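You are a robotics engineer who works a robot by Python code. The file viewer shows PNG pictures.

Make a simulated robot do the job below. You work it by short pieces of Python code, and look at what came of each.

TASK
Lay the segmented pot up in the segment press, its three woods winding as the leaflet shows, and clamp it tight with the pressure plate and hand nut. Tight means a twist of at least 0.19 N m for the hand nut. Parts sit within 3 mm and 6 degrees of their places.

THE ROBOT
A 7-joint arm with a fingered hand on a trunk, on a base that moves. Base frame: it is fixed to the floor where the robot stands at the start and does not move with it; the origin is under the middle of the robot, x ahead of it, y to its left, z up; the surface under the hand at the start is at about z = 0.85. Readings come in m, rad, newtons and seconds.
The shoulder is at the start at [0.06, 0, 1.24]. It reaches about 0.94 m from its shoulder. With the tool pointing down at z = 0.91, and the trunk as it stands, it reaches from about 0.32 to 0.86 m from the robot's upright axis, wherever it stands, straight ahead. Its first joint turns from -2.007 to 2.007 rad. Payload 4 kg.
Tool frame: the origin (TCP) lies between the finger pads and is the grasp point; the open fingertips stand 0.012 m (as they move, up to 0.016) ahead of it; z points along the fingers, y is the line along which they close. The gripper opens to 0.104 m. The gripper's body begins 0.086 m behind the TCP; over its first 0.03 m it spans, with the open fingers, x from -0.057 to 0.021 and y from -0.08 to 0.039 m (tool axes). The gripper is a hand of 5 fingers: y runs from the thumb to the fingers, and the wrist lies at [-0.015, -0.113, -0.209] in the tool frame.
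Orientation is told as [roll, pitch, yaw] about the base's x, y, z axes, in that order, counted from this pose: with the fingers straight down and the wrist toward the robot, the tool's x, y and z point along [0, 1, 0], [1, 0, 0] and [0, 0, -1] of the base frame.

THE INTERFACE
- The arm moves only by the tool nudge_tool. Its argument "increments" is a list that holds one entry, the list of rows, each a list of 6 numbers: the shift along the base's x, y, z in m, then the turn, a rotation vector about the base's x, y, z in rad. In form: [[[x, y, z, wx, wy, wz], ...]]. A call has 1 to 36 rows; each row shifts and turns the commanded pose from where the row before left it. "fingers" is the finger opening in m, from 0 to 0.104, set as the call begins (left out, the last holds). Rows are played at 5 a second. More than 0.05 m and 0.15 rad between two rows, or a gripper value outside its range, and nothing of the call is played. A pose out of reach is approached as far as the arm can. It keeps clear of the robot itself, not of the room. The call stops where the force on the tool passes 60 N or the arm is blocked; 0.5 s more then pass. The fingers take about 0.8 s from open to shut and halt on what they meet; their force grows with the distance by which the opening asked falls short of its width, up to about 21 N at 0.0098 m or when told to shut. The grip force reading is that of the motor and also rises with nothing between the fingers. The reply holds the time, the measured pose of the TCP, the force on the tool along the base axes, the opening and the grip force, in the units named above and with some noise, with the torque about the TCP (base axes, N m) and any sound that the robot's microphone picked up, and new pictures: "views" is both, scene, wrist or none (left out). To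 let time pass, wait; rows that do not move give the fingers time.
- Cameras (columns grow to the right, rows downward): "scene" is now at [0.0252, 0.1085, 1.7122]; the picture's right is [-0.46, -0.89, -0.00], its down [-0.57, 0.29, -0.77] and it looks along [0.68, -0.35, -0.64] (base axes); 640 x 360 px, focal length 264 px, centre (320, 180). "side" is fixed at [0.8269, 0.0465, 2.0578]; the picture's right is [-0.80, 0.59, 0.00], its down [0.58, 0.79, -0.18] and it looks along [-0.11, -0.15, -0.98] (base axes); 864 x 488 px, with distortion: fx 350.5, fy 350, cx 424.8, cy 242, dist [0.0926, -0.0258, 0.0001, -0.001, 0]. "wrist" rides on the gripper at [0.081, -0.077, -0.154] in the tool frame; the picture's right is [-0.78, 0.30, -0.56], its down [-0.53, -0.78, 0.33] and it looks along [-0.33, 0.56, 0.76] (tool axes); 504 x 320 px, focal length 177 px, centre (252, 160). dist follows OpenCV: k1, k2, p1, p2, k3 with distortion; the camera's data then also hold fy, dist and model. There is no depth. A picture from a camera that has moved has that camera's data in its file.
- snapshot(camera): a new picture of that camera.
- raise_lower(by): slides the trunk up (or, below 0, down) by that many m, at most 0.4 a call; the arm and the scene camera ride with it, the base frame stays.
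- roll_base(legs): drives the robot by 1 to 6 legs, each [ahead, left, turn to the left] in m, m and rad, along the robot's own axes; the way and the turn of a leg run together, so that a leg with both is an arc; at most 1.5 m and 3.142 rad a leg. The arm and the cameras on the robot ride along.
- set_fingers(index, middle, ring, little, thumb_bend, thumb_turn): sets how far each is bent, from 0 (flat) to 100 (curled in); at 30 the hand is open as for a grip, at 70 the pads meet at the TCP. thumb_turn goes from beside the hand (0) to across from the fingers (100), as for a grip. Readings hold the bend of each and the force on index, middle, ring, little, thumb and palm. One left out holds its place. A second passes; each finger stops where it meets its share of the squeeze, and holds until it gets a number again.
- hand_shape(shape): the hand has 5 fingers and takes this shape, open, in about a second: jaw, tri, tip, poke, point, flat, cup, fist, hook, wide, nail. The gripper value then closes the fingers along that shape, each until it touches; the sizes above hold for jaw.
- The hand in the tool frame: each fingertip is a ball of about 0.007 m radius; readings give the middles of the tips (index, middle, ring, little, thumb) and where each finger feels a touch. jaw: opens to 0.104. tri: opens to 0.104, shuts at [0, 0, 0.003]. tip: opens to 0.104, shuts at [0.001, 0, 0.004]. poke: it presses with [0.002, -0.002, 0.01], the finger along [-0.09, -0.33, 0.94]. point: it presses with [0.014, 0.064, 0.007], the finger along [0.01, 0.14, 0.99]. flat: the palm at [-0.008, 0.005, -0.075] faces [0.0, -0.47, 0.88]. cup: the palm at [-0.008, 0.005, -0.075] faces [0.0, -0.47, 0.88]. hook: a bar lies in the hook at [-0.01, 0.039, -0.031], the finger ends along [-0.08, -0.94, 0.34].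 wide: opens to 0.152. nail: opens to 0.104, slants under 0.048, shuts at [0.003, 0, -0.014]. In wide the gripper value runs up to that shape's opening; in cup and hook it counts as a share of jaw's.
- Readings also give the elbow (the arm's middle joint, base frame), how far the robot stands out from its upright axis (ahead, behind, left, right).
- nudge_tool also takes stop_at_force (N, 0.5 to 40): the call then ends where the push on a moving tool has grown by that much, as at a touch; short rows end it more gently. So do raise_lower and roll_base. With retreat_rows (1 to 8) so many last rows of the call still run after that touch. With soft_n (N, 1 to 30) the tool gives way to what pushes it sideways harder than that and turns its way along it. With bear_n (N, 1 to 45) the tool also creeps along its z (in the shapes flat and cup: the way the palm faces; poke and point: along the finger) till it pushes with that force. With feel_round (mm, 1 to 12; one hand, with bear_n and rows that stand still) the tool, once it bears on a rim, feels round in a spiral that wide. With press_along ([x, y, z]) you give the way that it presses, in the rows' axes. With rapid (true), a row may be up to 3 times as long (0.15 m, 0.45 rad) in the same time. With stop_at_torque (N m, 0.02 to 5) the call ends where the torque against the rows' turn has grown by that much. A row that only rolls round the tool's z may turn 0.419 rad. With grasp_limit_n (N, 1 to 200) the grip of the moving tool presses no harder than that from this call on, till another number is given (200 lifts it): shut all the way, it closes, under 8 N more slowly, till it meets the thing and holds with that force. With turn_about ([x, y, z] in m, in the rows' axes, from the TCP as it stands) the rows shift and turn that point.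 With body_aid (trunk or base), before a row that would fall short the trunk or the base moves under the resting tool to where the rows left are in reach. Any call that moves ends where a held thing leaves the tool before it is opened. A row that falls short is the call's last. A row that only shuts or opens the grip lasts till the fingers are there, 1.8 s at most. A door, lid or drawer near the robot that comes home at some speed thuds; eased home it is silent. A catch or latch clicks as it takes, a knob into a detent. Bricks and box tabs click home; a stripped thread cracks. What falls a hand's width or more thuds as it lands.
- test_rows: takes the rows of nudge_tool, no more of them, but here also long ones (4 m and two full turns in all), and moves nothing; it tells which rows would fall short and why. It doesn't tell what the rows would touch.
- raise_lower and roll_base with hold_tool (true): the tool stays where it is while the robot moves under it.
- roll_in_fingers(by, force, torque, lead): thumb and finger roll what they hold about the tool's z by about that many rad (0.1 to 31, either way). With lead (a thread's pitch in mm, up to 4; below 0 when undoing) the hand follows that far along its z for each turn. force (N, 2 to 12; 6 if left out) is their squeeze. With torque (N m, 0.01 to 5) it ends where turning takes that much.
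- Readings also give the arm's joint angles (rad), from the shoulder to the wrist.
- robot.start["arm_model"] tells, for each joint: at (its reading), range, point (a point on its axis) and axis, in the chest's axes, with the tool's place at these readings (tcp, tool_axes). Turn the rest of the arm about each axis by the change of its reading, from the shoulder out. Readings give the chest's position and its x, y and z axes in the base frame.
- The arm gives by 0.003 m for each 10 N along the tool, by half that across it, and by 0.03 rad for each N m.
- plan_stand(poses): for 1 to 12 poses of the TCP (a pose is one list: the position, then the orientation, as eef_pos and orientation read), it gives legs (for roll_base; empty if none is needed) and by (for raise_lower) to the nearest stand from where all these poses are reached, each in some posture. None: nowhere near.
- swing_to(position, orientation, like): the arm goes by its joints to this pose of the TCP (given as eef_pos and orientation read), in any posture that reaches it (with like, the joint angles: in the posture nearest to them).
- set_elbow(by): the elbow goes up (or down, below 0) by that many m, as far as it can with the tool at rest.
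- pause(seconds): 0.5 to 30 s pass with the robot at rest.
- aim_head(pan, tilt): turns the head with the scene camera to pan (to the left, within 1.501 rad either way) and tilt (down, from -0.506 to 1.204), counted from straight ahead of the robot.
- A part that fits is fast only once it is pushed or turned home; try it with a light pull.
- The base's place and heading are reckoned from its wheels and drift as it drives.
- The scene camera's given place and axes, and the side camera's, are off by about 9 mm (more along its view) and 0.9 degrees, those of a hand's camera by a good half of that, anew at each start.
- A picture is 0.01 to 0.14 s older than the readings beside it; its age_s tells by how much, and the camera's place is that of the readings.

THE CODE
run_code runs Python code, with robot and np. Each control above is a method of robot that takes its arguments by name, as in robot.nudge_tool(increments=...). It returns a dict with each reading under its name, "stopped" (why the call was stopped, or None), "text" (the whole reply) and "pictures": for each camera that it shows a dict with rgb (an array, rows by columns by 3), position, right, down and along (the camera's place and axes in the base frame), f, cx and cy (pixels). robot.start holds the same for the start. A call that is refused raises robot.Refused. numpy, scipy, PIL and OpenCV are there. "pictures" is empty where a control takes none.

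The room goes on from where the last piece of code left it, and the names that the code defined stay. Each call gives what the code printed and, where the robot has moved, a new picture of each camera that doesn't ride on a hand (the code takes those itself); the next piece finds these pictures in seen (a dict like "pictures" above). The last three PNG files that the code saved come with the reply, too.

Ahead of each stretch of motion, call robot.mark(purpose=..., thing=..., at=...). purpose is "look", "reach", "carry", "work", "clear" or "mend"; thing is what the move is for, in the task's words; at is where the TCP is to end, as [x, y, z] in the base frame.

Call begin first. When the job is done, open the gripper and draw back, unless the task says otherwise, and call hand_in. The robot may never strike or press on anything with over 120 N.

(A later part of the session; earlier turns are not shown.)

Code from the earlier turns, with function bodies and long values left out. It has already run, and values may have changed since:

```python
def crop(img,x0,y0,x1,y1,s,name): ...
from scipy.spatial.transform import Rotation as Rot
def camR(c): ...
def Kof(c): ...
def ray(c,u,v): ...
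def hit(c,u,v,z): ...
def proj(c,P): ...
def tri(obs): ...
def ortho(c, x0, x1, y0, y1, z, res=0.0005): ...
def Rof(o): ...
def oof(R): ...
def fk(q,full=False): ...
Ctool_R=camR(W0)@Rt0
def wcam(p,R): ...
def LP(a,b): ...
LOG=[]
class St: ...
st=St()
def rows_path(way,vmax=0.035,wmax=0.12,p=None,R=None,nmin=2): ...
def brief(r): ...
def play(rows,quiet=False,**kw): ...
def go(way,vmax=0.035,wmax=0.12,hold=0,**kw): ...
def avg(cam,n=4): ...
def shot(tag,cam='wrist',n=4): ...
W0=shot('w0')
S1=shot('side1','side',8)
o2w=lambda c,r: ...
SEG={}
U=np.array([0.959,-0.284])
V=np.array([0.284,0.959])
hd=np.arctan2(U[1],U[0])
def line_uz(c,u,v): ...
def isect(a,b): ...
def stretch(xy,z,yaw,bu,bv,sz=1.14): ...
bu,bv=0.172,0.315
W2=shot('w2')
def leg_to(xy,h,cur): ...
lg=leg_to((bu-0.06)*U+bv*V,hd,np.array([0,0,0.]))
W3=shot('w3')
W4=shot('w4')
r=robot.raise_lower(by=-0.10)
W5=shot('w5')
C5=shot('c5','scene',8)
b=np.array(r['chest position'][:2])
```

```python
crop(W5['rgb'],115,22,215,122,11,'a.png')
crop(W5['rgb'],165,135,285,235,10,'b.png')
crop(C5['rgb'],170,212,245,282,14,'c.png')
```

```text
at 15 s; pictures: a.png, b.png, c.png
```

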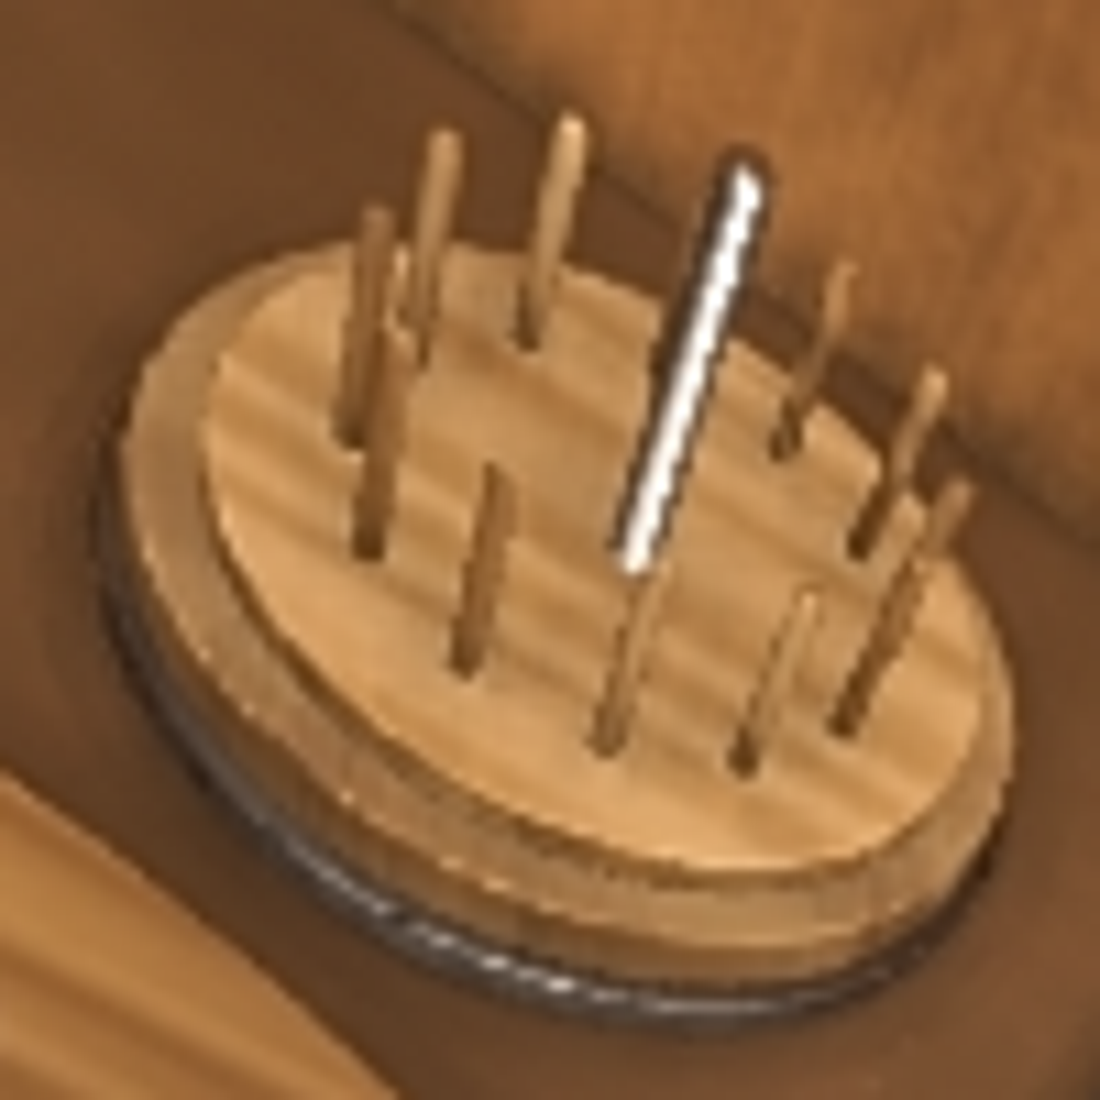

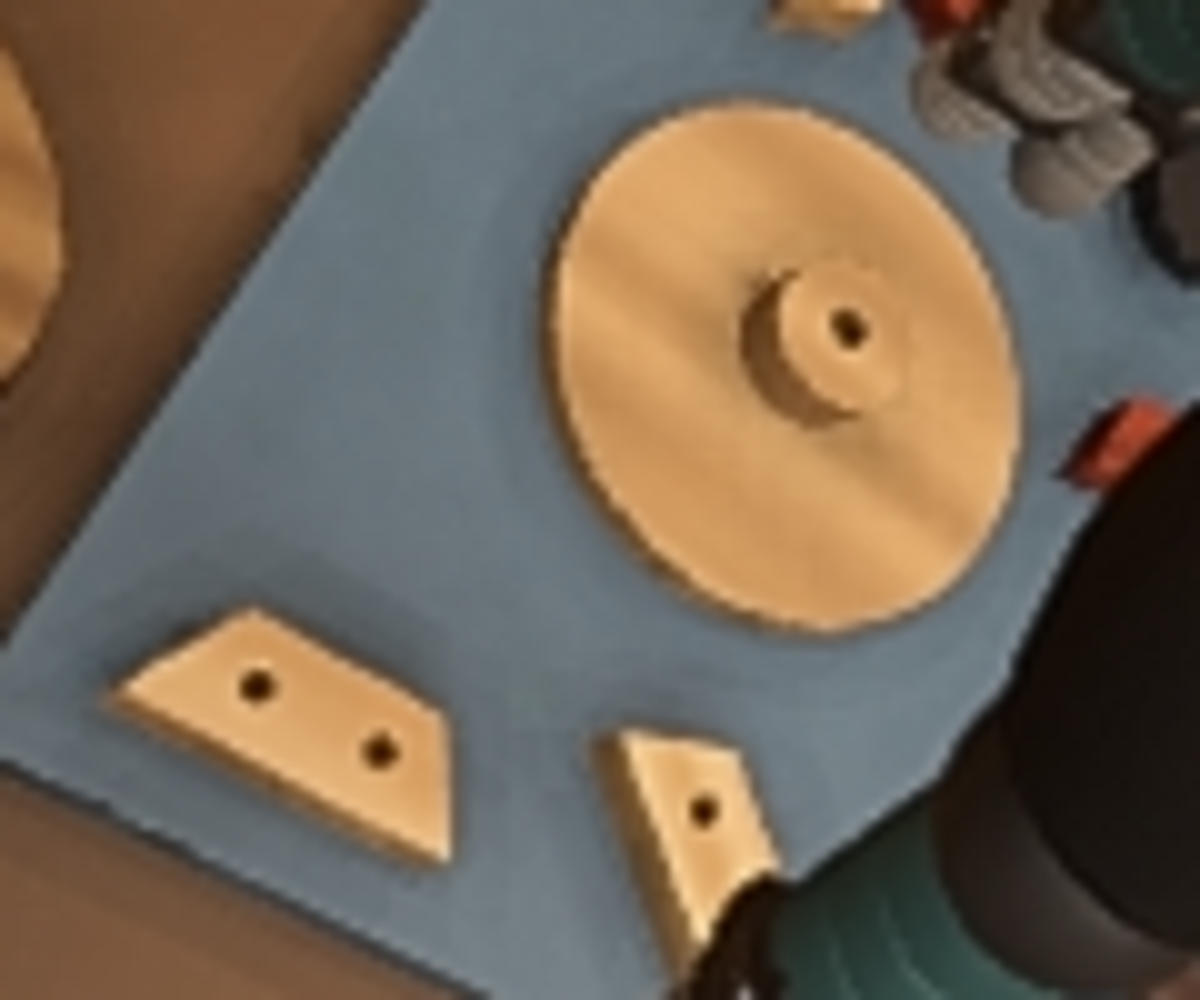

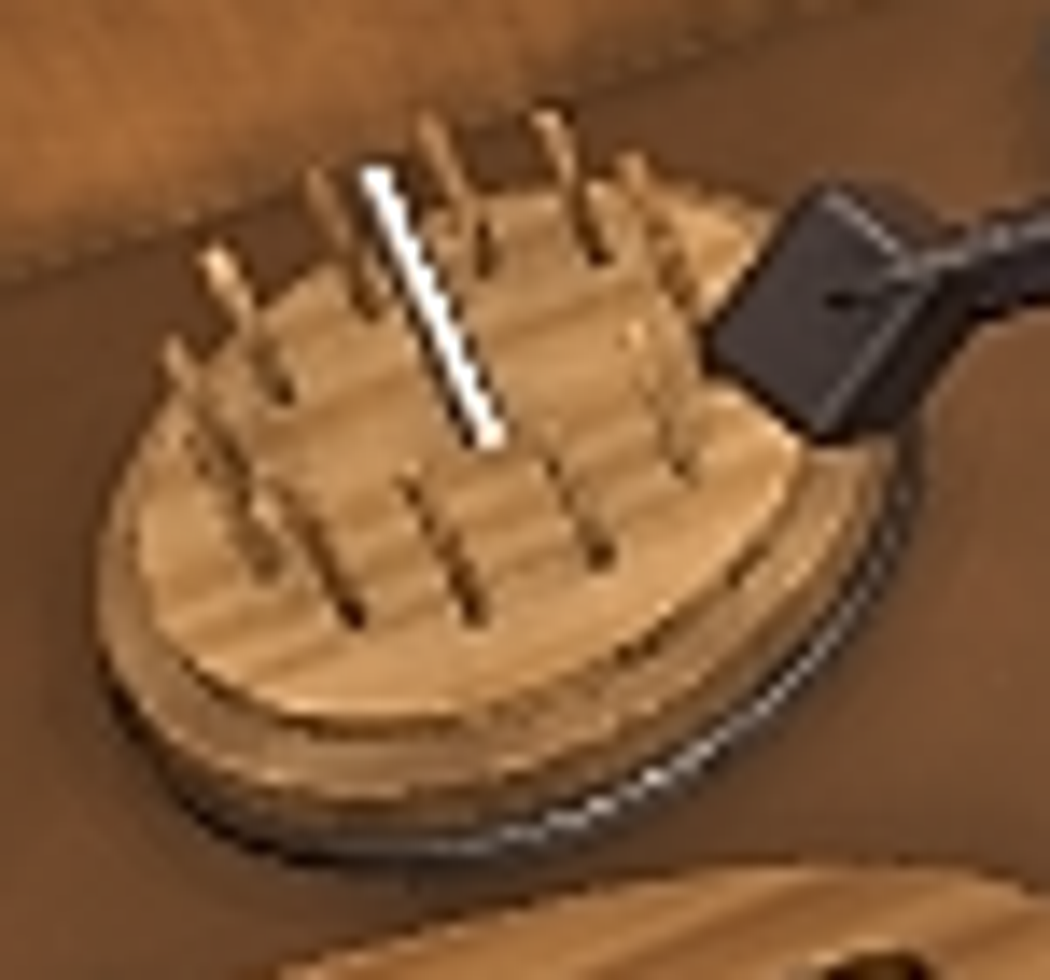

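```python
for c in LOG:
    if c['cam']=='wrist':
        R=Rof(c['rd']['orientation']);p=np.array(c['rd']['eef_pos'])
        pf,Rf=fk(c['rd']['joint angles']);A=np.array(c['rd']['chest axes']).T;pf=A@pf+c['rd']['chest position'];Rf=A@Rf
        print(c['tag'],R.T@(c['position']-p),Rot.from_matrix((camR(c)@R).T@Ctool_R).as_rotvec(),'fk',pf-p,Rot.from_matrix(Rf@R.T).as_rotvec(),'cmd',c['cmd'][0]-p)
print(repr(W5['position']),W5['position'][0],st.r['eef_pos'])
```

```text
w0 [ 0.078  -0.0752 -0.1541] [-0.  0.  0.] fk [-0.0011  0.0003  0.0005] [0.0005 0.0004 0.0005] cmd [0. 0. 0.]
leaflet [ 0.0808 -0.0765 -0.1537] [-0.0008 -0.0038 -0.0001] fk [-0.0008  0.0009  0.0005] [-0.0017 -0.0007 -0.0007] cmd [ 0.0002  0.0013 -0.0002]
w2 [ 0.0796 -0.0763 -0.1536] [ 0.003  -0.0013  0.0005] fk [-0.001   0.0012 -0.0003] [ 0.0016 -0.0001  0.0004] cmd [-0.0009  0.0001 -0.001 ]
w3 [ 0.08   -0.0756 -0.154 ] [ 0.0016 -0.0037 -0.0026] fk [0.0003 0.0009 0.001 ] [-0.0006 -0.0006  0.0007] cmd [0. 0. 0.]
w4 [ 0.0791 -0.076  -0.154 ] [ 0.0016 -0.0023 -0.0024] fk [0.0002 0.0005 0.0005] [-0.0012 -0.0001  0.002 ] cmd [0. 0. 0.]
w5 [ 0.0797 -0.0765 -0.1544] [ 0.0018 -0.0022 -0.003 ] fk [0.0012 0.0017 0.0001] [-0.0014 -0.0004  0.0021] cmd [0. 0. 0.]
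array([0.6369, 0.263 , 1.2448]) 0.6369 [0.6808, 0.1608, 1.0909]
at 15 s; pictures: none, as the robot has not moved
```

```python
src=r'''
import numpy as np, cv2
from scipy.spatial.transform import Rotation as Rot
from scipy.ndimage import map_coordinates
from PIL import Image, ImageDraw
def rv(v): return cv2.Rodrigues(np.asarray(v,float))[0]
def rz(a): c,s=np.cos(a),np.sin(a); return np.array([[c,-s,0],[s,c,0],[0,0,1.]])
def onorm(M):
    u,s,vt=np.linalg.svd(M);return u@vt
def pproj(c,R,o,P):
    q=(P-o)@R.T; x=q[:,0]/q[:,2]; y=q[:,1]/q[:,2]
    if 'dist' in c:
        k1,k2,p1,p2,k3=c['dist'];r2=x*x+y*y;g=1+k1*r2+k2*r2*r2
        x,y=x*g+2*p1*x*y+p2*(r2+2*x*x),y*g+p1*(r2+2*y*y)+2*p2*x*y
    return np.c_[c['f']*x+c['cx'],c.get('fy',c['f'])*y+c['cy']]
def campose(c,X):
    """rows of R: camera axes in the world; o: place"""
    if '_R' not in c: c['_R']=onorm(np.array([c['right'],c['down'],c['along']],float))
    R=c['_R'];o=np.array(c['position'],float)
    for k in ('m_'+c['cam'],'n_'+c['tag']):
        if k in X:
            d=X[k];o=o+R.T@d[:3];R=rv(d[3:]).T@R
    k=c.get('odo')
    if k in X:
        d=X[k];Z=rz(d[2]);o=Z@o+[d[0],d[1],0];R=R@Z.T
    return R,o
def camkeys(c,X): return [k for k in ('m_'+c['cam'],'n_'+c['tag'],c.get('odo')) if k in X]
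T30=np.tan(np.pi/6)
def seg_poly(s):   # s: outer, inner, half length on hole line, height, hole half spacing
    o,i,l=s[0],s[1],s[2]
    return np.array([[l+o*T30,o],[-l-o*T30,o],[-l+i*T30,-i],[l-i*T30,-i]])
def pose6(p):
    if len(p)==6: return rv([p[4],p[5],0])@rz(p[3]-np.pi/2),p[:3]
def planes_prism(poly,z0,z1,R,t):
    N=[];D=[]
    for a,b in zip(poly,np.roll(poly,-1,0)):
        e=b-a;n=np.array([e[1],-e[0],0]);n/=np.linalg.norm(n);N.append(n);D.append(n[:2]@a)
    N+=[[0,0,1],[0,0,-1]];D+=[z1,-z0];N=np.array(N)@R.T;return N,np.array(D)+N@t
def circ(r,n=20): a=np.arange(n)*2*np.pi/n;return np.c_[r*np.cos(a),r*np.sin(a)]
def blocked(P,o,solids,grow=0.0):
    out=np.zeros(len(P),bool);d=o-P
    for N,D in solids:
        num=(D+grow)[None]-P@N.T;den=d@N.T
        with np.errstate(divide='ignore',invalid='ignore'): t=num/den
        t0=np.where(den<0,t,-1e9).max(1);t1=np.where(den>0,t,1e9).min(1)
        out|=(np.maximum(t0,0.004)<np.minimum(t1,1))
    return out
class Seg:
    def __init__(s,name,key=None): s.name=name;s.key=key or name;s.keys=[s.key,'seg','ztray']
    def pose(s,X):
        p=X[s.key]
        if len(p)==3: return rz(p[2]-np.pi/2),np.array([p[0],p[1],X['ztray'][0]])
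        return pose6(p)
    def solids(s,X): return [planes_prism(seg_poly(X['seg']),0,X['seg'][3],*s.pose(X))]
    def samples(s,X,c,R,o):
        Ro,t=s.pose(X);ol=Ro.T@(o-t);pl=seg_poly(X['seg']);h=X['seg'][3];sc=c['f']/np.linalg.norm(ol);sp=[]
        V=np.r_[np.c_[pl,np.full(4,h)],np.c_[pl,np.zeros(4)]];uv=pproj(c,R,o,V@Ro.T+t);vis=[];wid=[]
        for i in range(4):
            j=(i+1)%4;e=pl[j]-pl[i];n=np.array([e[1],-e[0]]);vis.append(n@(ol[:2]-pl[i])>0)
            e=uv[j]-uv[i];w=uv[i+4]-uv[i];wid.append(abs(e[0]*w[1]-e[1]*w[0])/np.linalg.norm(e))
        def add(a,b):
            L=np.linalg.norm(uv[a]-uv[b]);m=int((L-3)/1.5)
            for f in (np.linspace(1.8/L,1-1.8/L,m) if m>0 else []): sp.append((a,b,f))
        for i in range(4):
            j=(i+1)%4
            if not vis[i]: add(i,j)
            elif wid[i]>2.5: add(i,j);add(i+4,j+4)
            if (vis[i] or vis[j]) and min([wid[k] for k in (i,j) if vis[k]])>2.5: add(j,j+4)
        if not sp: return None
        sp=np.array(sp);a=sp[:,0].astype(int);b=sp[:,1].astype(int);f=sp[:,2:]
        def fn(X,e=0):
            pl=seg_poly(X['seg']);V=np.r_[np.c_[pl,np.full(4,X['seg'][3])],np.c_[pl,np.zeros(4)]];Ro,t=s.pose(X)
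            return (V[a]*(1-f-e)+V[b]*(f+e))@Ro.T+t
        return fn
    def holes(s,X):
        Ro,t=s.pose(X);g=X['seg'];return np.array([[g[4],0,g[3]],[-g[4],0,g[3]]])@Ro.T+t
    hole_r=0.0035
class Round:
    """stack of discs: X[key]=(x,y,z[,tiltx,tilty]); X[shape]= r0,zb0,zt0, r1,zb1,zt1 ..."""
    def __init__(s,name,shape,bottom=(),hole=None,key=None): s.name=name;s.key=key or name;s.shape=shape;s.keys=[s.key,shape];s.bottom=bottom;s.hole_r=hole
    def pose(s,X):
        p=X[s.key];return (rv([p[3],p[4],0]) if len(p)==5 else np.eye(3)),p[:3]
    def solids(s,X): return [planes_prism(circ(r*0.985),a,b,*s.pose(X)) for r,a,b in X[s.shape].reshape(-1,3)]
    def samples(s,X,c,R,o):
        Ro,t=s.pose(X);ol=Ro.T@(o-t);sc=c['f']/np.linalg.norm(ol);sp=[]
        for i,(r,zb,zt) in enumerate(X[s.shape].reshape(-1,3)):
            n=max(10,int(2*np.pi*r*sc/2.2))
            for a in np.arange(n)*2*np.pi/n:
                nn=np.array([np.cos(a),np.sin(a),0]);v=ol-nn*r-[0,0,zt];v/=np.linalg.norm(v);fr=nn@v
                wid=fr*(zt-zb)*sc
                if fr<-0.02 or wid>2.2: sp.append((i,2,a))
                if wid>2.2 and i in s.bottom: sp.append((i,1,a))
        sp=np.array(sp);i=sp[:,0].astype(int);k=sp[:,1].astype(int);a=sp[:,2]
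        def fn(X,e=0):
            g=X[s.shape].reshape(-1,3);Ro,t=s.pose(X);return np.c_[g[i,0]*np.cos(a+e),g[i,0]*np.sin(a+e),g[i,k]]@Ro.T+t
        return fn
    def holes(s,X):
        if not s.hole_r: return np.zeros((0,3))
        Ro,t=s.pose(X);return np.array([[0,0,X[s.shape][-1]]])@Ro.T+t
class Pins:
    """X['press']=(x,y,z of the top disc); X['phase']; X['pin']=(circle r, pin r, height, rod r, rod height)"""
    name='pins';keys=['press','phase','pin'];hole_r=None
    def centres(s,X):
        a=X['phase'][0]+np.arange(12)*np.pi/6;g=X['pin']
        return np.r_[np.c_[g[0]*np.cos(a),g[0]*np.sin(a),np.zeros(12)],[[0,0,0]]]+X['press'][:3]
    def solids(s,X):
        g=X['pin'];return [planes_prism(circ(0.95*(g[1] if i<12 else g[3]),8),0,g[2] if i<12 else g[4],np.eye(3),p) for i,p in enumerate(s.centres(X))]
    def samples(s,X,c,R,o):
        Cn=s.centres(X);g=X['pin'];sp=[]
        for i,p in enumerate(Cn):
            r,h=(g[1],g[2]) if i<12 else (g[3],g[4])
            uv=pproj(c,R,o,np.array([p,p+[0,0,h]]));L=np.linalg.norm(uv[1]-uv[0]);sc=c['f']/np.linalg.norm(o-p)
            if 2*r*sc<1.8 or L<7: continue
            az=np.arctan2(o[1]-p[1],o[0]-p[0])
            for f in np.linspace(1.5/L,1-3.5/L,int(L/1.8)):
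                for sg in (-1,1): sp.append((i,f,az+sg*np.pi/2,0))
            if 2*r*sc>2.4:
                for da in (-0.5,0,0.5): sp.append((i,0,az+da,1))
        if not sp: return None
        sp=np.array(sp);i=sp[:,0].astype(int);f=sp[:,1];a=sp[:,2];k=sp[:,3]
        def fn(X,e=0):
            g=X['pin'];r=np.where(i<12,g[1],g[3]);h=np.where(i<12,g[2],g[4])
            return s.centres(X)[i]+np.c_[r*np.cos(a+e*k),r*np.sin(a+e*k),h*(f+e*(1-k))]
        return fn
    def holes(s,X): return np.zeros((0,3))
def fimg(c):
    if '_f' not in c: c['_f']=c['rgb'].astype(np.float32)
    return c['_f']
def sample(c,uv):
    sh=uv.shape[:-1];u=(uv.reshape(-1,2)-0.5).astype(np.float32);n=len(u);m=-n%1000;u=np.r_[u,np.zeros((m,2),np.float32)].reshape(-1,1000,2)
    im=fimg(c);v=np.stack([map_coordinates(im[...,k],[u[...,1].ravel(),u[...,0].ravel()],order=1,mode='nearest') for k in range(3)],-1)
    return v[:n].reshape(*sh,3)
def free(c,uv,m=2):
    H,W=c['rgb'].shape[:2];ok=(uv[:,0]>3)&(uv[:,0]<W-3)&(uv[:,1]>3)&(uv[:,1]<H-3)
    if c.get('mask') is not None:
        ok&=c['mask'][np.clip(uv[:,1],0,H-1).astype(int),np.clip(uv[:,0],0,W-1).astype(int)]==0
    return ok
def measure(c,objs,X,rng=2.0,fit=None,gmin=5):
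    R,o=campose(c,X);sol={ob.name:ob.solids(X) for ob in objs};out=[]
    for ob in objs:
        if fit is not None and ob.name not in fit: continue
        ctr=(ob.pose(X)[1] if hasattr(ob,'pose') else X['press'][:3]);q=R@(ctr-o)
        if q[2]<0.05 or abs(q[0]/q[2])>1.9 or abs(q[1]/q[2])>1.4: continue
        others=[x for k,v in sol.items() if k!=ob.name for x in v]
        fn=ob.samples(X,c,R,o)
        if fn is not None:
            P=fn(X);uv=pproj(c,R,o,P);t=pproj(c,R,o,fn(X,1e-3))-uv;t/=np.linalg.norm(t,axis=1)[:,None]+1e-12;n=np.c_[-t[:,1],t[:,0]]
            ok=free(c,uv)
            if ok.any():
                ok&=~blocked(P,o,others,0.0)
                if not isinstance(ob,Seg): ok&=~blocked(P,o,sol[ob.name],-0.0003)
                ss=np.arange(-rng-1.5,rng+1.51,0.25)
                pr=sum(sample(c,uv[:,None]+n[:,None]*ss[None,:,None]+t[:,None]*d) for d in (-0.7,0,0.7))/3
                g=np.linalg.norm(pr[:,4:]-pr[:,:-4],axis=2);s2=ss[2:-2]
                pk=np.zeros_like(g,bool);pk[:,1:-1]=(g[:,1:-1]>=g[:,:-2])&(g[:,1:-1]>g[:,2:]);pk&=(abs(s2)<=rng)[None]
                sco=np.where(pk,g*np.exp(-0.5*(s2/(0.6*rng))**2)[None],0);j=np.clip(sco.argmax(1),3,len(s2)-4);I=np.arange(len(j));gm=g[I,j]
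                w=np.stack([np.maximum(g[I,j+d]-0.6*gm,0) for d in range(-3,4)],1);off=s2[j]+(w@(np.arange(-3,4)*0.25))/(w.sum(1)+1e-9)
                ok&=(sco.max(1)>0)&(gm>gmin)
                if ok.sum()>2: out.append(dict(c=c,ob=ob,fn=fn,ok=ok,pt=(uv+n*off[:,None])[ok],n=n[ok],w=(np.minimum(gm[ok]/30,1)/0.45)))
        Hh=ob.holes(X)
        if len(Hh):
            uv=pproj(c,R,o,Hh);rp=ob.hole_r*c['f']/np.linalg.norm(Hh[0]-o);ok=free(c,uv)&~blocked(Hh,o,others,0.002);pts=[]
            for k in range(len(Hh)):
                ring=uv[k]+circ(rp+1,8)
                if not ok[k] or not free(c,ring).all(): ok[k]=False;continue
                Ro=ob.pose(X)[0];A=(pproj(c,R,o,Hh[k]+Ro.T[:2]*1e-3)-uv[k]).T/1e-3
                Sg=A@A.T*ob.hole_r**2*1.3+np.eye(2)*1.7;Si=np.linalg.inv(Sg)
                m=uv[k].copy();w=int(rp+rng+4);x0,y0=int(m[0])-w,int(m[1])-w
                if x0<0 or y0<0: ok[k]=False;continue
                pa=fimg(c)[y0:y0+2*w+1,x0:x0+2*w+1,0];yy,xx=np.mgrid[:pa.shape[0],:pa.shape[1]];G=np.stack([xx+x0+.5,yy+y0+.5],-1)
                for it in range(8):
                    d=G-m;e=np.sqrt(np.einsum('...i,ij,...j',d,Si,d));rg=(e>0.95)&(e<1.35);bg=np.median(pa[rg])
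                    lo=pa[e<1].min();ww=np.clip((bg-0.15*(bg-lo)-pa)/(0.55*(bg-lo)+1e-6),0,1)*np.clip((1.2-e)/0.3,0,1)
                    if ww.sum()<1e-3: break
                    m=(G*ww[...,None]).sum((0,1))/ww.sum()
                if np.linalg.norm(m-uv[k])>rng+0.5 or bg-lo<0.25*bg: ok[k]=False;continue
                pts.append(m)
            if ok.any():
                pts=np.array(pts);ok2=np.repeat(ok,2)
                out.append(dict(c=c,ob=ob,fn=(lambda X,e=0,ob=ob:np.repeat(ob.holes(X),2,0)),ok=ok2,pt=np.repeat(pts,2,0),n=np.tile(np.eye(2),(len(pts),1)),w=np.full(2*len(pts),1/0.17),hole=True))
    return out
def resid(b,X):
    R,o=campose(b['c'],X);return ((pproj(b['c'],R,o,b['fn'](X)[b['ok']])-b['pt'])*b['n']).sum(1)
def solve(blocks,X,freek,prior,iters=4,rob=1.2,extra=()):
    idx={};n=0
    for k in freek: idx[k]=np.arange(n,n+len(X[k]));n+=len(X[k])
    for it in range(iters):
        Hs=np.eye(n)*1e-2;g=np.zeros(n)
        items=[(lambda X,b=b:resid(b,X)*b['w'],list(b['ob'].keys)+camkeys(b['c'],X),rob) for b in blocks]+[(f,ks,1e9) for f,ks in extra]
        for f,ks,rb in items:
            r=f(X);ks=[k for k in dict.fromkeys(ks) if k in idx]
            if not ks: continue
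            J=[]
            for k in ks:
                for j in range(len(X[k])):
                    v=X[k][j];X[k][j]=v+1e-6;J.append((f(X)-r)/1e-6);X[k][j]=v
            J=np.array(J).T;w=1/(1+(r/rb)**2);ii=np.concatenate([idx[k] for k in ks])
            Hs[np.ix_(ii,ii)]+=J.T@(J*w[:,None]);g[ii]+=J.T@(w*r)
        for k,(m,s) in prior.items():
            if k in idx:
                w=np.ones(len(X[k]))/np.asarray(s,float)**2;Hs[idx[k],idx[k]]+=w;g[idx[k]]+=w*(X[k]-m)
        d=-np.linalg.solve(Hs,g)
        for k in freek: X[k]=X[k]+d[idx[k]]
    sd=np.sqrt(np.diag(np.linalg.inv(Hs)));return {k:sd[idx[k]] for k in freek}
def overlay(c,objs,X,box,s,name=None,blocks=(),pts=None):
    x0,y0,x1,y1=box;im=Image.fromarray(c['rgb'][y0:y1,x0:x1]).resize(((x1-x0)*s,(y1-y0)*s),Image.BICUBIC);d=ImageDraw.Draw(im);R,o=campose(c,X)
    def dot(uv,col,r=1):
        for u,v in (uv-[x0,y0])*s: d.ellipse([u-r,v-r,u+r,v+r],fill=col)
    for ob in objs:
        fn=ob.samples(X,c,R,o)
        if fn is not None:
            P=fn(X);P=P[((P-o)@R[2])>0.03];uv=pproj(c,R,o,P);dot(uv,(0,255,255))
        Hh=ob.holes(X)
        if len(Hh): dot(pproj(c,R,o,Hh),(0,255,0),2)
    for b in blocks:
        if b['c'] is c: dot(b['pt'],(255,0,255))
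    if pts is not None: dot(pproj(c,R,o,np.array(pts)),(255,255,0),2)
    if name: im.save(name)
    return im
def polymask(polys,grow=2):
    m=np.zeros((320,504),np.uint8)
    for p in polys: cv2.fillPoly(m,[np.round(np.array(p)).astype(np.int32)],1)
    return cv2.dilate(m,np.ones((2*grow+1,2*grow+1),np.uint8))
'''
open('vis.py','w').write(src);exec(src)
BODY=[(300,125),(306,116),(316,117),(358,138),(420,183),(460,176),(504,180),(504,320),(380,320),(372,270),(330,225),(324,205),(324,165),(305,160)]
M_OPEN=polymask([BODY,[(300,122),(275,127),(255,141),(258,150),(268,157),(285,150),(300,165),(310,160)],[(324,165),(300,158),(268,190),(258,215),(236,224),(224,242),(227,256),(257,248),(283,233),(324,208)]])
for c in (W0,W2,W3,W4,W5): c['mask']=M_OPEN
W0['odo']=W2['odo']='odo0';W3['odo']='odo1'
# first guess from hand-picked points
print('L5 holes',tri([(W2,538/3,323/3),(W5,165+25.7,135+68.5)]),tri([(W2,553/3,347/3),(W5,165+38,135+75)]))
for p in [(25.7,68.5),(38,75),(70.3,81)]: print(hit(W5,165+p[0],135+p[1],0.876))
for p in [(11.5,69.2),(25.3,60.8),(44.8,71.5),(44.8,86.5)]: print(hit(W5,165+p[0],135+p[1],0.876))
pb=np.array([(350,432),(368,548),(465,663),(605,742),(745,762),(843,725),(860,545),(783,450),(525,338)])/11+[115,22]
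for z in (0.88,0.885,0.89):
    q=np.array([hit(W5,*p,z)[:2] for p in pb]);A=np.c_[2*q,np.ones(len(q))];s=np.linalg.lstsq(A,(q**2).sum(1),rcond=None)[0];print(z,s[:2],np.sqrt(s[2]+s[:2]@s[:2]),np.degrees(np.arctan2(*(q-s[:2]).T[::-1]))%30)
```

```text
L5 holes (array([0.7006, 0.1633, 0.8787]), [array([-0.4, -0. ]), array([ 0.5, -0.2])]) (array([0.6889, 0.1384, 0.8764]), [array([ 0.6, -0.1]), array([-0.8,  0.4])])
[0.7005 0.1635 0.876 ]
[0.69   0.1366 0.876 ]
[0.6831 0.0601 0.876 ]
[0.6964 0.1901 0.876 ]
[0.7157 0.1665 0.876 ]
[0.6984 0.1227 0.876 ]
[0.6683 0.1195 0.876 ]
0.88 [1.0084 0.2527] 0.05523231727413575 [3.9197 4.2082 3.9366 3.8202 4.318  4.4739 5.0746 3.5648 4.8451]
0.885 [1.0033 0.2529] 0.05447529538167366 [3.9197 4.2082 3.9366 3.8202 4.318  4.4739 5.0746 3.5648 4.8451]
0.89 [0.9982 0.253 ] 0.053718273489212896 [3.9197 4.2082 3.9366 3.8202 4.318  4.4739 5.0746 3.5648 4.8451]
at 15 s; pictures: none, as the robot has not moved
```

```python
X={}
X['seg']=np.array([0.0125,0.0125,0.030,0.015,0.0141]);X['ztray']=np.array([0.861])
for k,s in SEG.items(): X[k]=s.copy()
X['press']=np.array([0.991,0.264,0.885]);X['phase']=np.array([np.radians(4.2)]);X['pin']=np.array([0.0545,0.0026,0.043,0.004,0.09])
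X['pressS']=np.array([0.092,-0.022,-0.006, 0.078,-0.006,0.0])
X['plate']=np.array([0.79,0.049,0.861]);X['plateS']=np.array([0.07,0,0.008, 0.018,0.008,0.028])
X['nut']=np.array([0.8665,-0.0935,0.861]);X['nutS']=np.array([0.021,0,0.014])
for k in ('m_wrist','m_side','m_scene'): X[k]=np.zeros(6)
X['odo0']=np.zeros(3);X['odo1']=np.zeros(3)
segs={k:Seg(k) for k in SEG};press=Round('press','pressS',bottom=(1,));pinsO=Pins();plate=Round('plate','plateS',bottom=(0,1),hole=0.0045);nut=Round('nut','nutS',bottom=(0,),hole=0.004)
OBJ=list(segs.values())+[press,pinsO,plate,nut]
# shift the side-camera frame onto the wrist camera's
sh=np.array([0.0102,-0.0135]);dth=np.radians(0.5)
def mv(p): return (rz(dth)[:2,:2]@(p-np.array([0.685,0.165])))+np.array([0.685,0.165])+sh
for k in SEG: X[k][:2]=mv(X[k][:2]);X[k][2]+=dth
for k in ('press','plate','nut'): X[k][:2]=mv(X[k][:2])
# side camera from the hole points
Pw=np.concatenate([segs[k].holes(X) for k in SEG]);X0={k:(np.r_[SEG[k]] if k in SEG else v) for k,v in X.items()};X0['ztray']=np.array([0.860])
uv=proj(S1,np.concatenate([segs[k].holes(X0) for k in SEG]))
from scipy.optimize import least_squares
def f(d):
    X['m_side']=d;return np.r_[(pproj(S1,*campose(S1,X),Pw)-uv).ravel(),d/np.r_[[0.009]*3,[0.016]*3]*0.1]
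X['m_side']=least_squares(f,np.zeros(6)).x;print(X['m_side'])
overlay(W5,OBJ,X,(110,20,330,290),5,'a.png');overlay(W2,OBJ,X,(150,5,310,210),6,'b.png');overlay(S1,OBJ,X,(345,200,500,440),6,'c.png')
```

```text
[-0.0134 -0.0033 -0.0004 -0.     -0.004  -0.0083]
at 15 s; pictures: a.png, b.png, c.png
```

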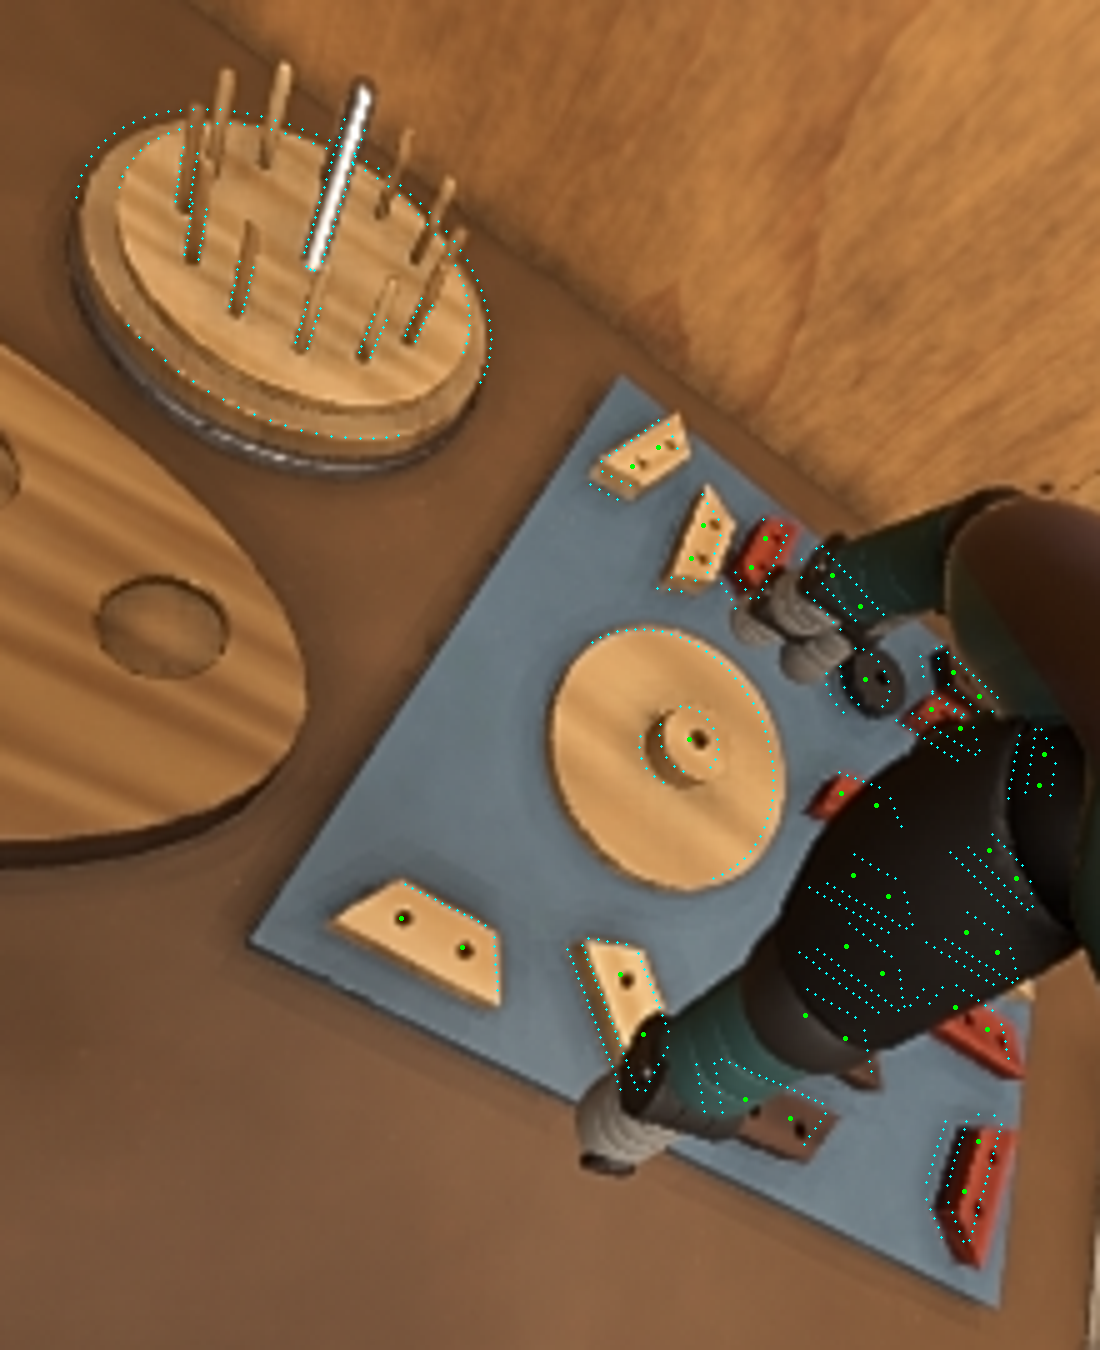

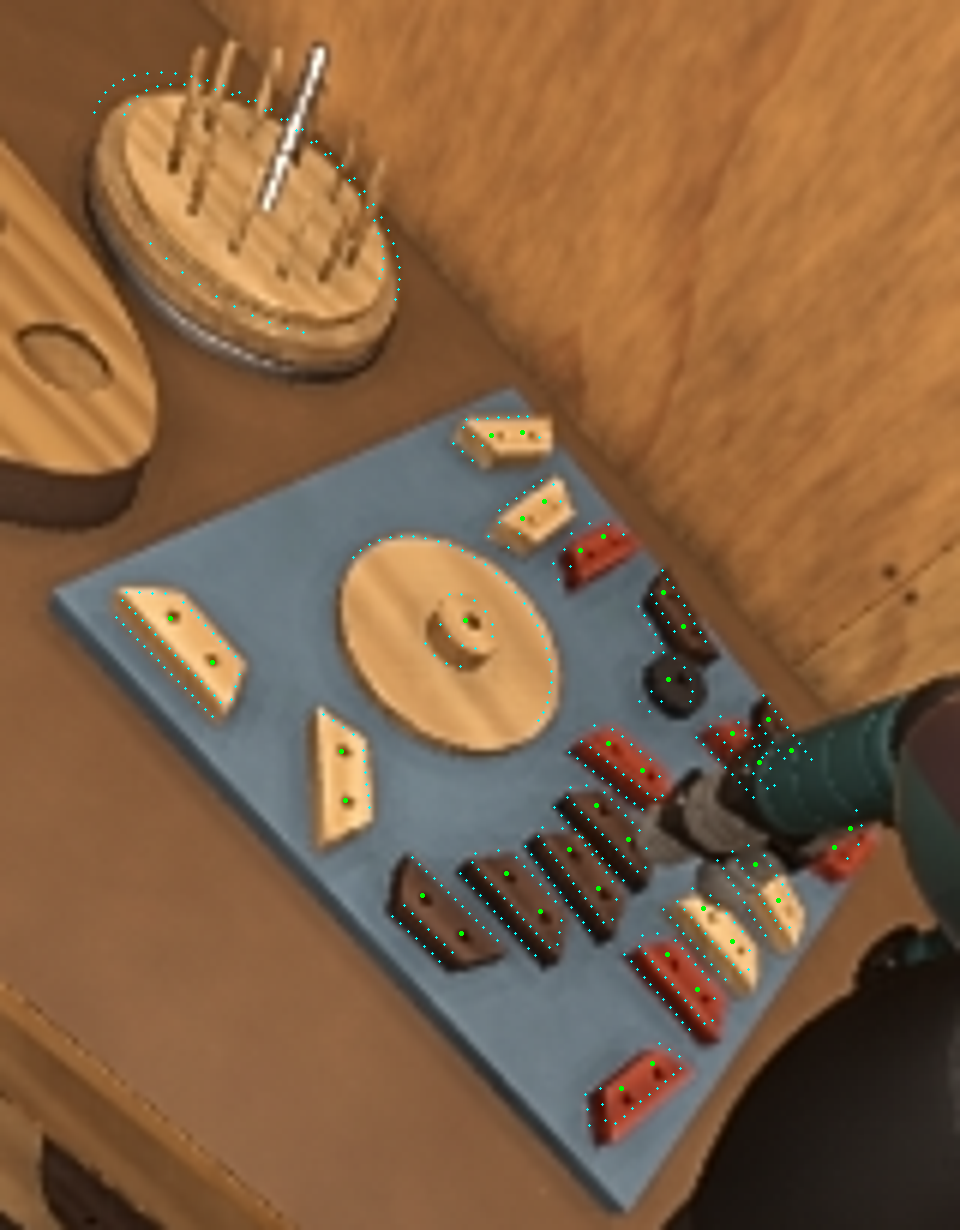

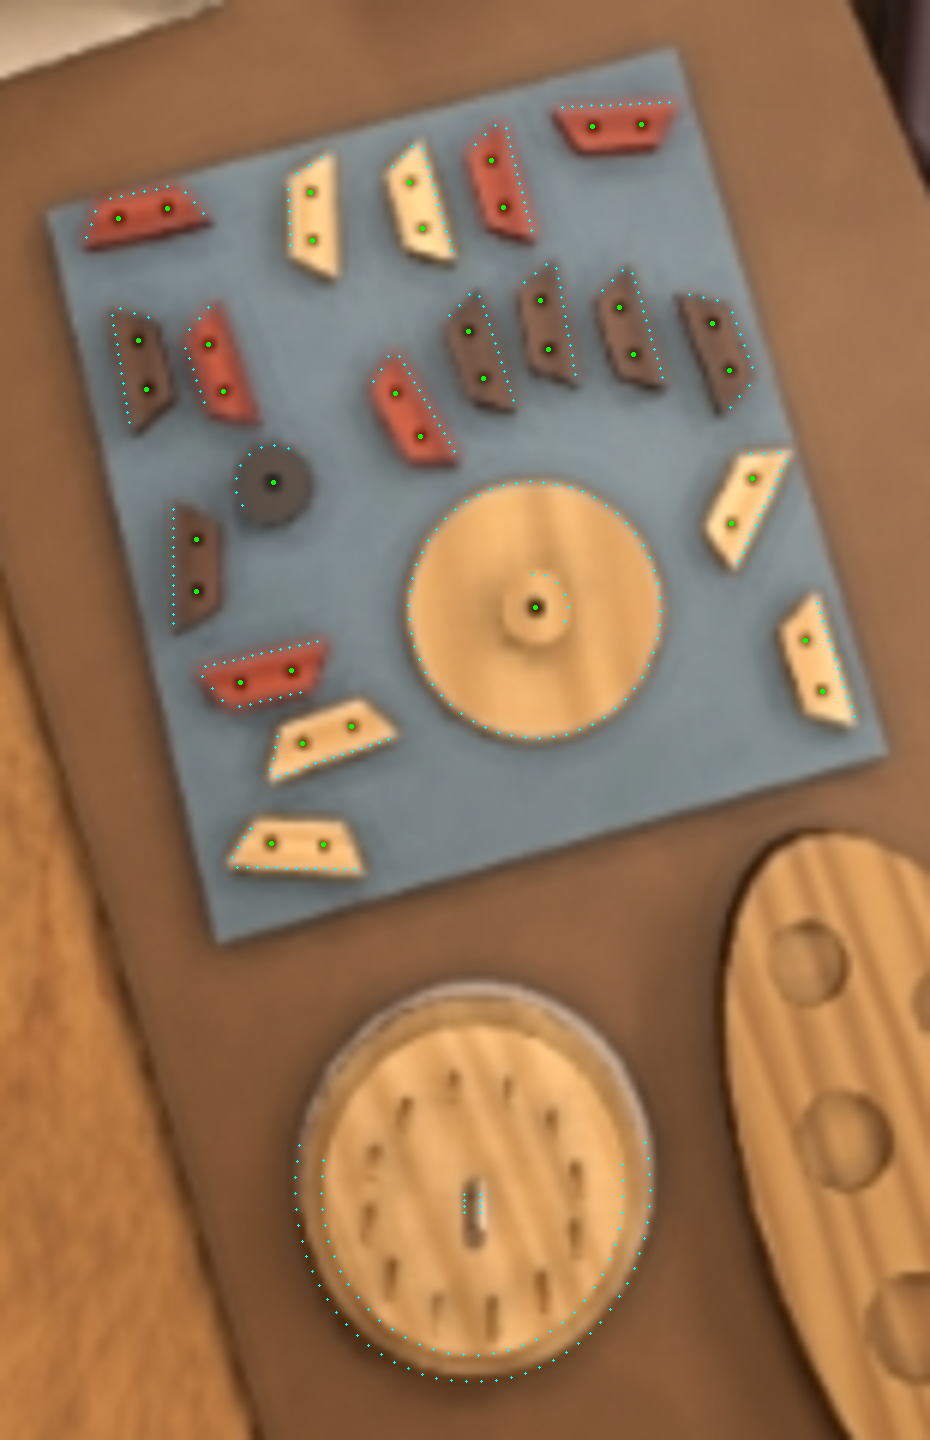

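```python
import time
IM=[W0,W2,W3,W4,W5,S1]
PR={'m_wrist':(0,[0.003]*3+[0.006]*3),'m_side':(0,[0.008,0.008,0.012]+[0.012]*3),'odo0':(0,[0.008,0.008,0.006]),'odo1':(0,[0.002,0.002,0.002]),
    'seg':(X['seg'].copy(),0.003),'pin':(X['pin'].copy(),[0.003,0.001,0.0001,0.001,0.0001]),'pressS':(X['pressS'].copy(),[0.005,1e-5,0.005,0.005,0.005,1e-6]),
    'plateS':(X['plateS'].copy(),[0.004,1e-6,0.004,0.004,0.004,0.005]),'nutS':(X['nutS'].copy(),[0.003,1e-6,0.004])}
def addim(c,s=(0.0003,0.001)):
    X['n_'+c['tag']]=np.zeros(6);PR['n_'+c['tag']]=(0,[s[0]]*3+[s[1]]*3)
for c in IM[:-1]: addim(c)
ties=[(lambda X:np.array([X['plate'][2]-X['ztray'][0],X['nut'][2]-X['ztray'][0],X['plateS'][2]-X['plateS'][4],X['pressS'][2]-X['pressS'][4],X['seg'][4]-X['pin'][0]*np.sin(np.pi/12)])/5e-5,['plate','nut','ztray','plateS','pressS','seg','pin'])]
def pinpts(c,uv,zs=0):
    uv=np.array(uv,float);P=pproj(c,*campose(c,X),pinsO.centres(X));ii=np.linalg.norm(P[None]-uv[:,None],axis=2).argmin(1)
    return (lambda X:((pproj(c,*campose(c,X),pinsO.centres(X)[ii])-uv)/0.5).ravel(),['press','phase','pin']+camkeys(c,X))
man=[pinpts(W5,pb),pinpts(W2,np.array([(174,168),(193,210),(234,248),(283,274),(324,277),(267,205)])/6+[150,5]),
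     pinpts(S1,np.array([(452,1075),(507,1080),(551,1112),(576,1165),(575,1222),(542,1273),(492,1299),(438,1295),(392,1262),(370,1208),(376,1148),(406,1100),(474,1182)])/6+[345,200])]
t0=time.time()
allk=lambda:[k for k in X if k!='m_scene']
for rng,holes_only in [(3,True),(2.5,True),(1.5,True),(2,False),(1.5,False),(1.2,False)]:
    Bk=[b for c in IM for b in measure(c,OBJ,X,rng) if b.get('hole') or not holes_only]
    sd=solve(Bk,X,allk(),PR,iters=3,rob=3 if rng>2 else 1.5,extra=ties+man)
    print(rng,len(Bk),[round(float(np.median(np.abs(np.concatenate([resid(b,X) for b in Bk if b['c'] is c])))),2) for c in IM],time.time()-t0)
for k in ('m_wrist','m_side','odo0','odo1','seg','ztray','press','phase','pin','pressS','plate','plateS','nut','nutS','L5'): print(k,X[k],sd[k])
overlay(W5,OBJ,X,(110,20,330,290),5,'a.png');overlay(W2,OBJ,X,(150,5,310,210),6,'b.png');overlay(S1,OBJ,X,(345,200,500,440),6,'c.png')
```

```text
3 71 [0.06, 0.1, 0.09, 0.07, 0.05, 0.05] 2.3616034984588623
2.5 76 [0.06, 0.08, 0.05, 0.05, 0.04, 0.05] 4.771760702133179
1.5 74 [0.05, 0.09, 0.05, 0.05, 0.04, 0.05] 7.0644450187683105
2 173 [0.12, 0.13, 0.13, 0.13, 0.16, 0.11] 11.333659410476685
1.5 173 [0.11, 0.11, 0.11, 0.11, 0.14, 0.1] 15.018892049789429
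1.2 175 [0.11, 0.11, 0.11, 0.1, 0.14, 0.1] 18.030107021331787
m_wrist [-0.0002  0.0001  0.0001  0.004  -0.0038 -0.0009] [0.0029 0.0029 0.0029 0.0012 0.001  0.0016]
m_side [-0.0003 -0.0003 -0.0029  0.0021 -0.0088  0.0033] [0.0051 0.0038 0.0034 0.0025 0.0041 0.0022]
odo0 [0.005  0.0012 0.001 ] [0.0012 0.0015 0.0012]
odo1 [ 0.0002 -0.0005  0.0002] [0.0006 0.0009 0.0011]
seg [0.0125 0.0125 0.03   0.0171 0.0139] [0.0001 0.0001 0.0001 0.0001 0.    ]
ztray [0.8717] [0.0031]
press [0.9985 0.2555 0.8899] [0.0029 0.0028 0.0031]
phase [0.0674] [0.0027]
pin [0.0536 0.003  0.043  0.0027 0.09  ] [0.0002 0.0001 0.0001 0.0001 0.0001]
pressS [ 0.0895 -0.022  -0.0115  0.0772 -0.0115 -0.    ] [0.0003 0.     0.0004 0.0002 0.0004 0.    ]
plate [0.7981 0.0407 0.8717] [0.0028 0.0028 0.0031]
plateS [0.0693 0.     0.0106 0.0198 0.0106 0.0302] [0.0002 0.     0.0004 0.0002 0.0004 0.0003]
nut [ 0.874  -0.1005  0.8717] [0.0028 0.0028 0.0031]
nutS [0.0217 0.     0.0197] [0.0003 0.     0.0005]
L5 [0.6942 0.1551 2.767 ] [0.0028 0.0028 0.0057]
at 15 s; pictures: a.png, b.png, c.png
```

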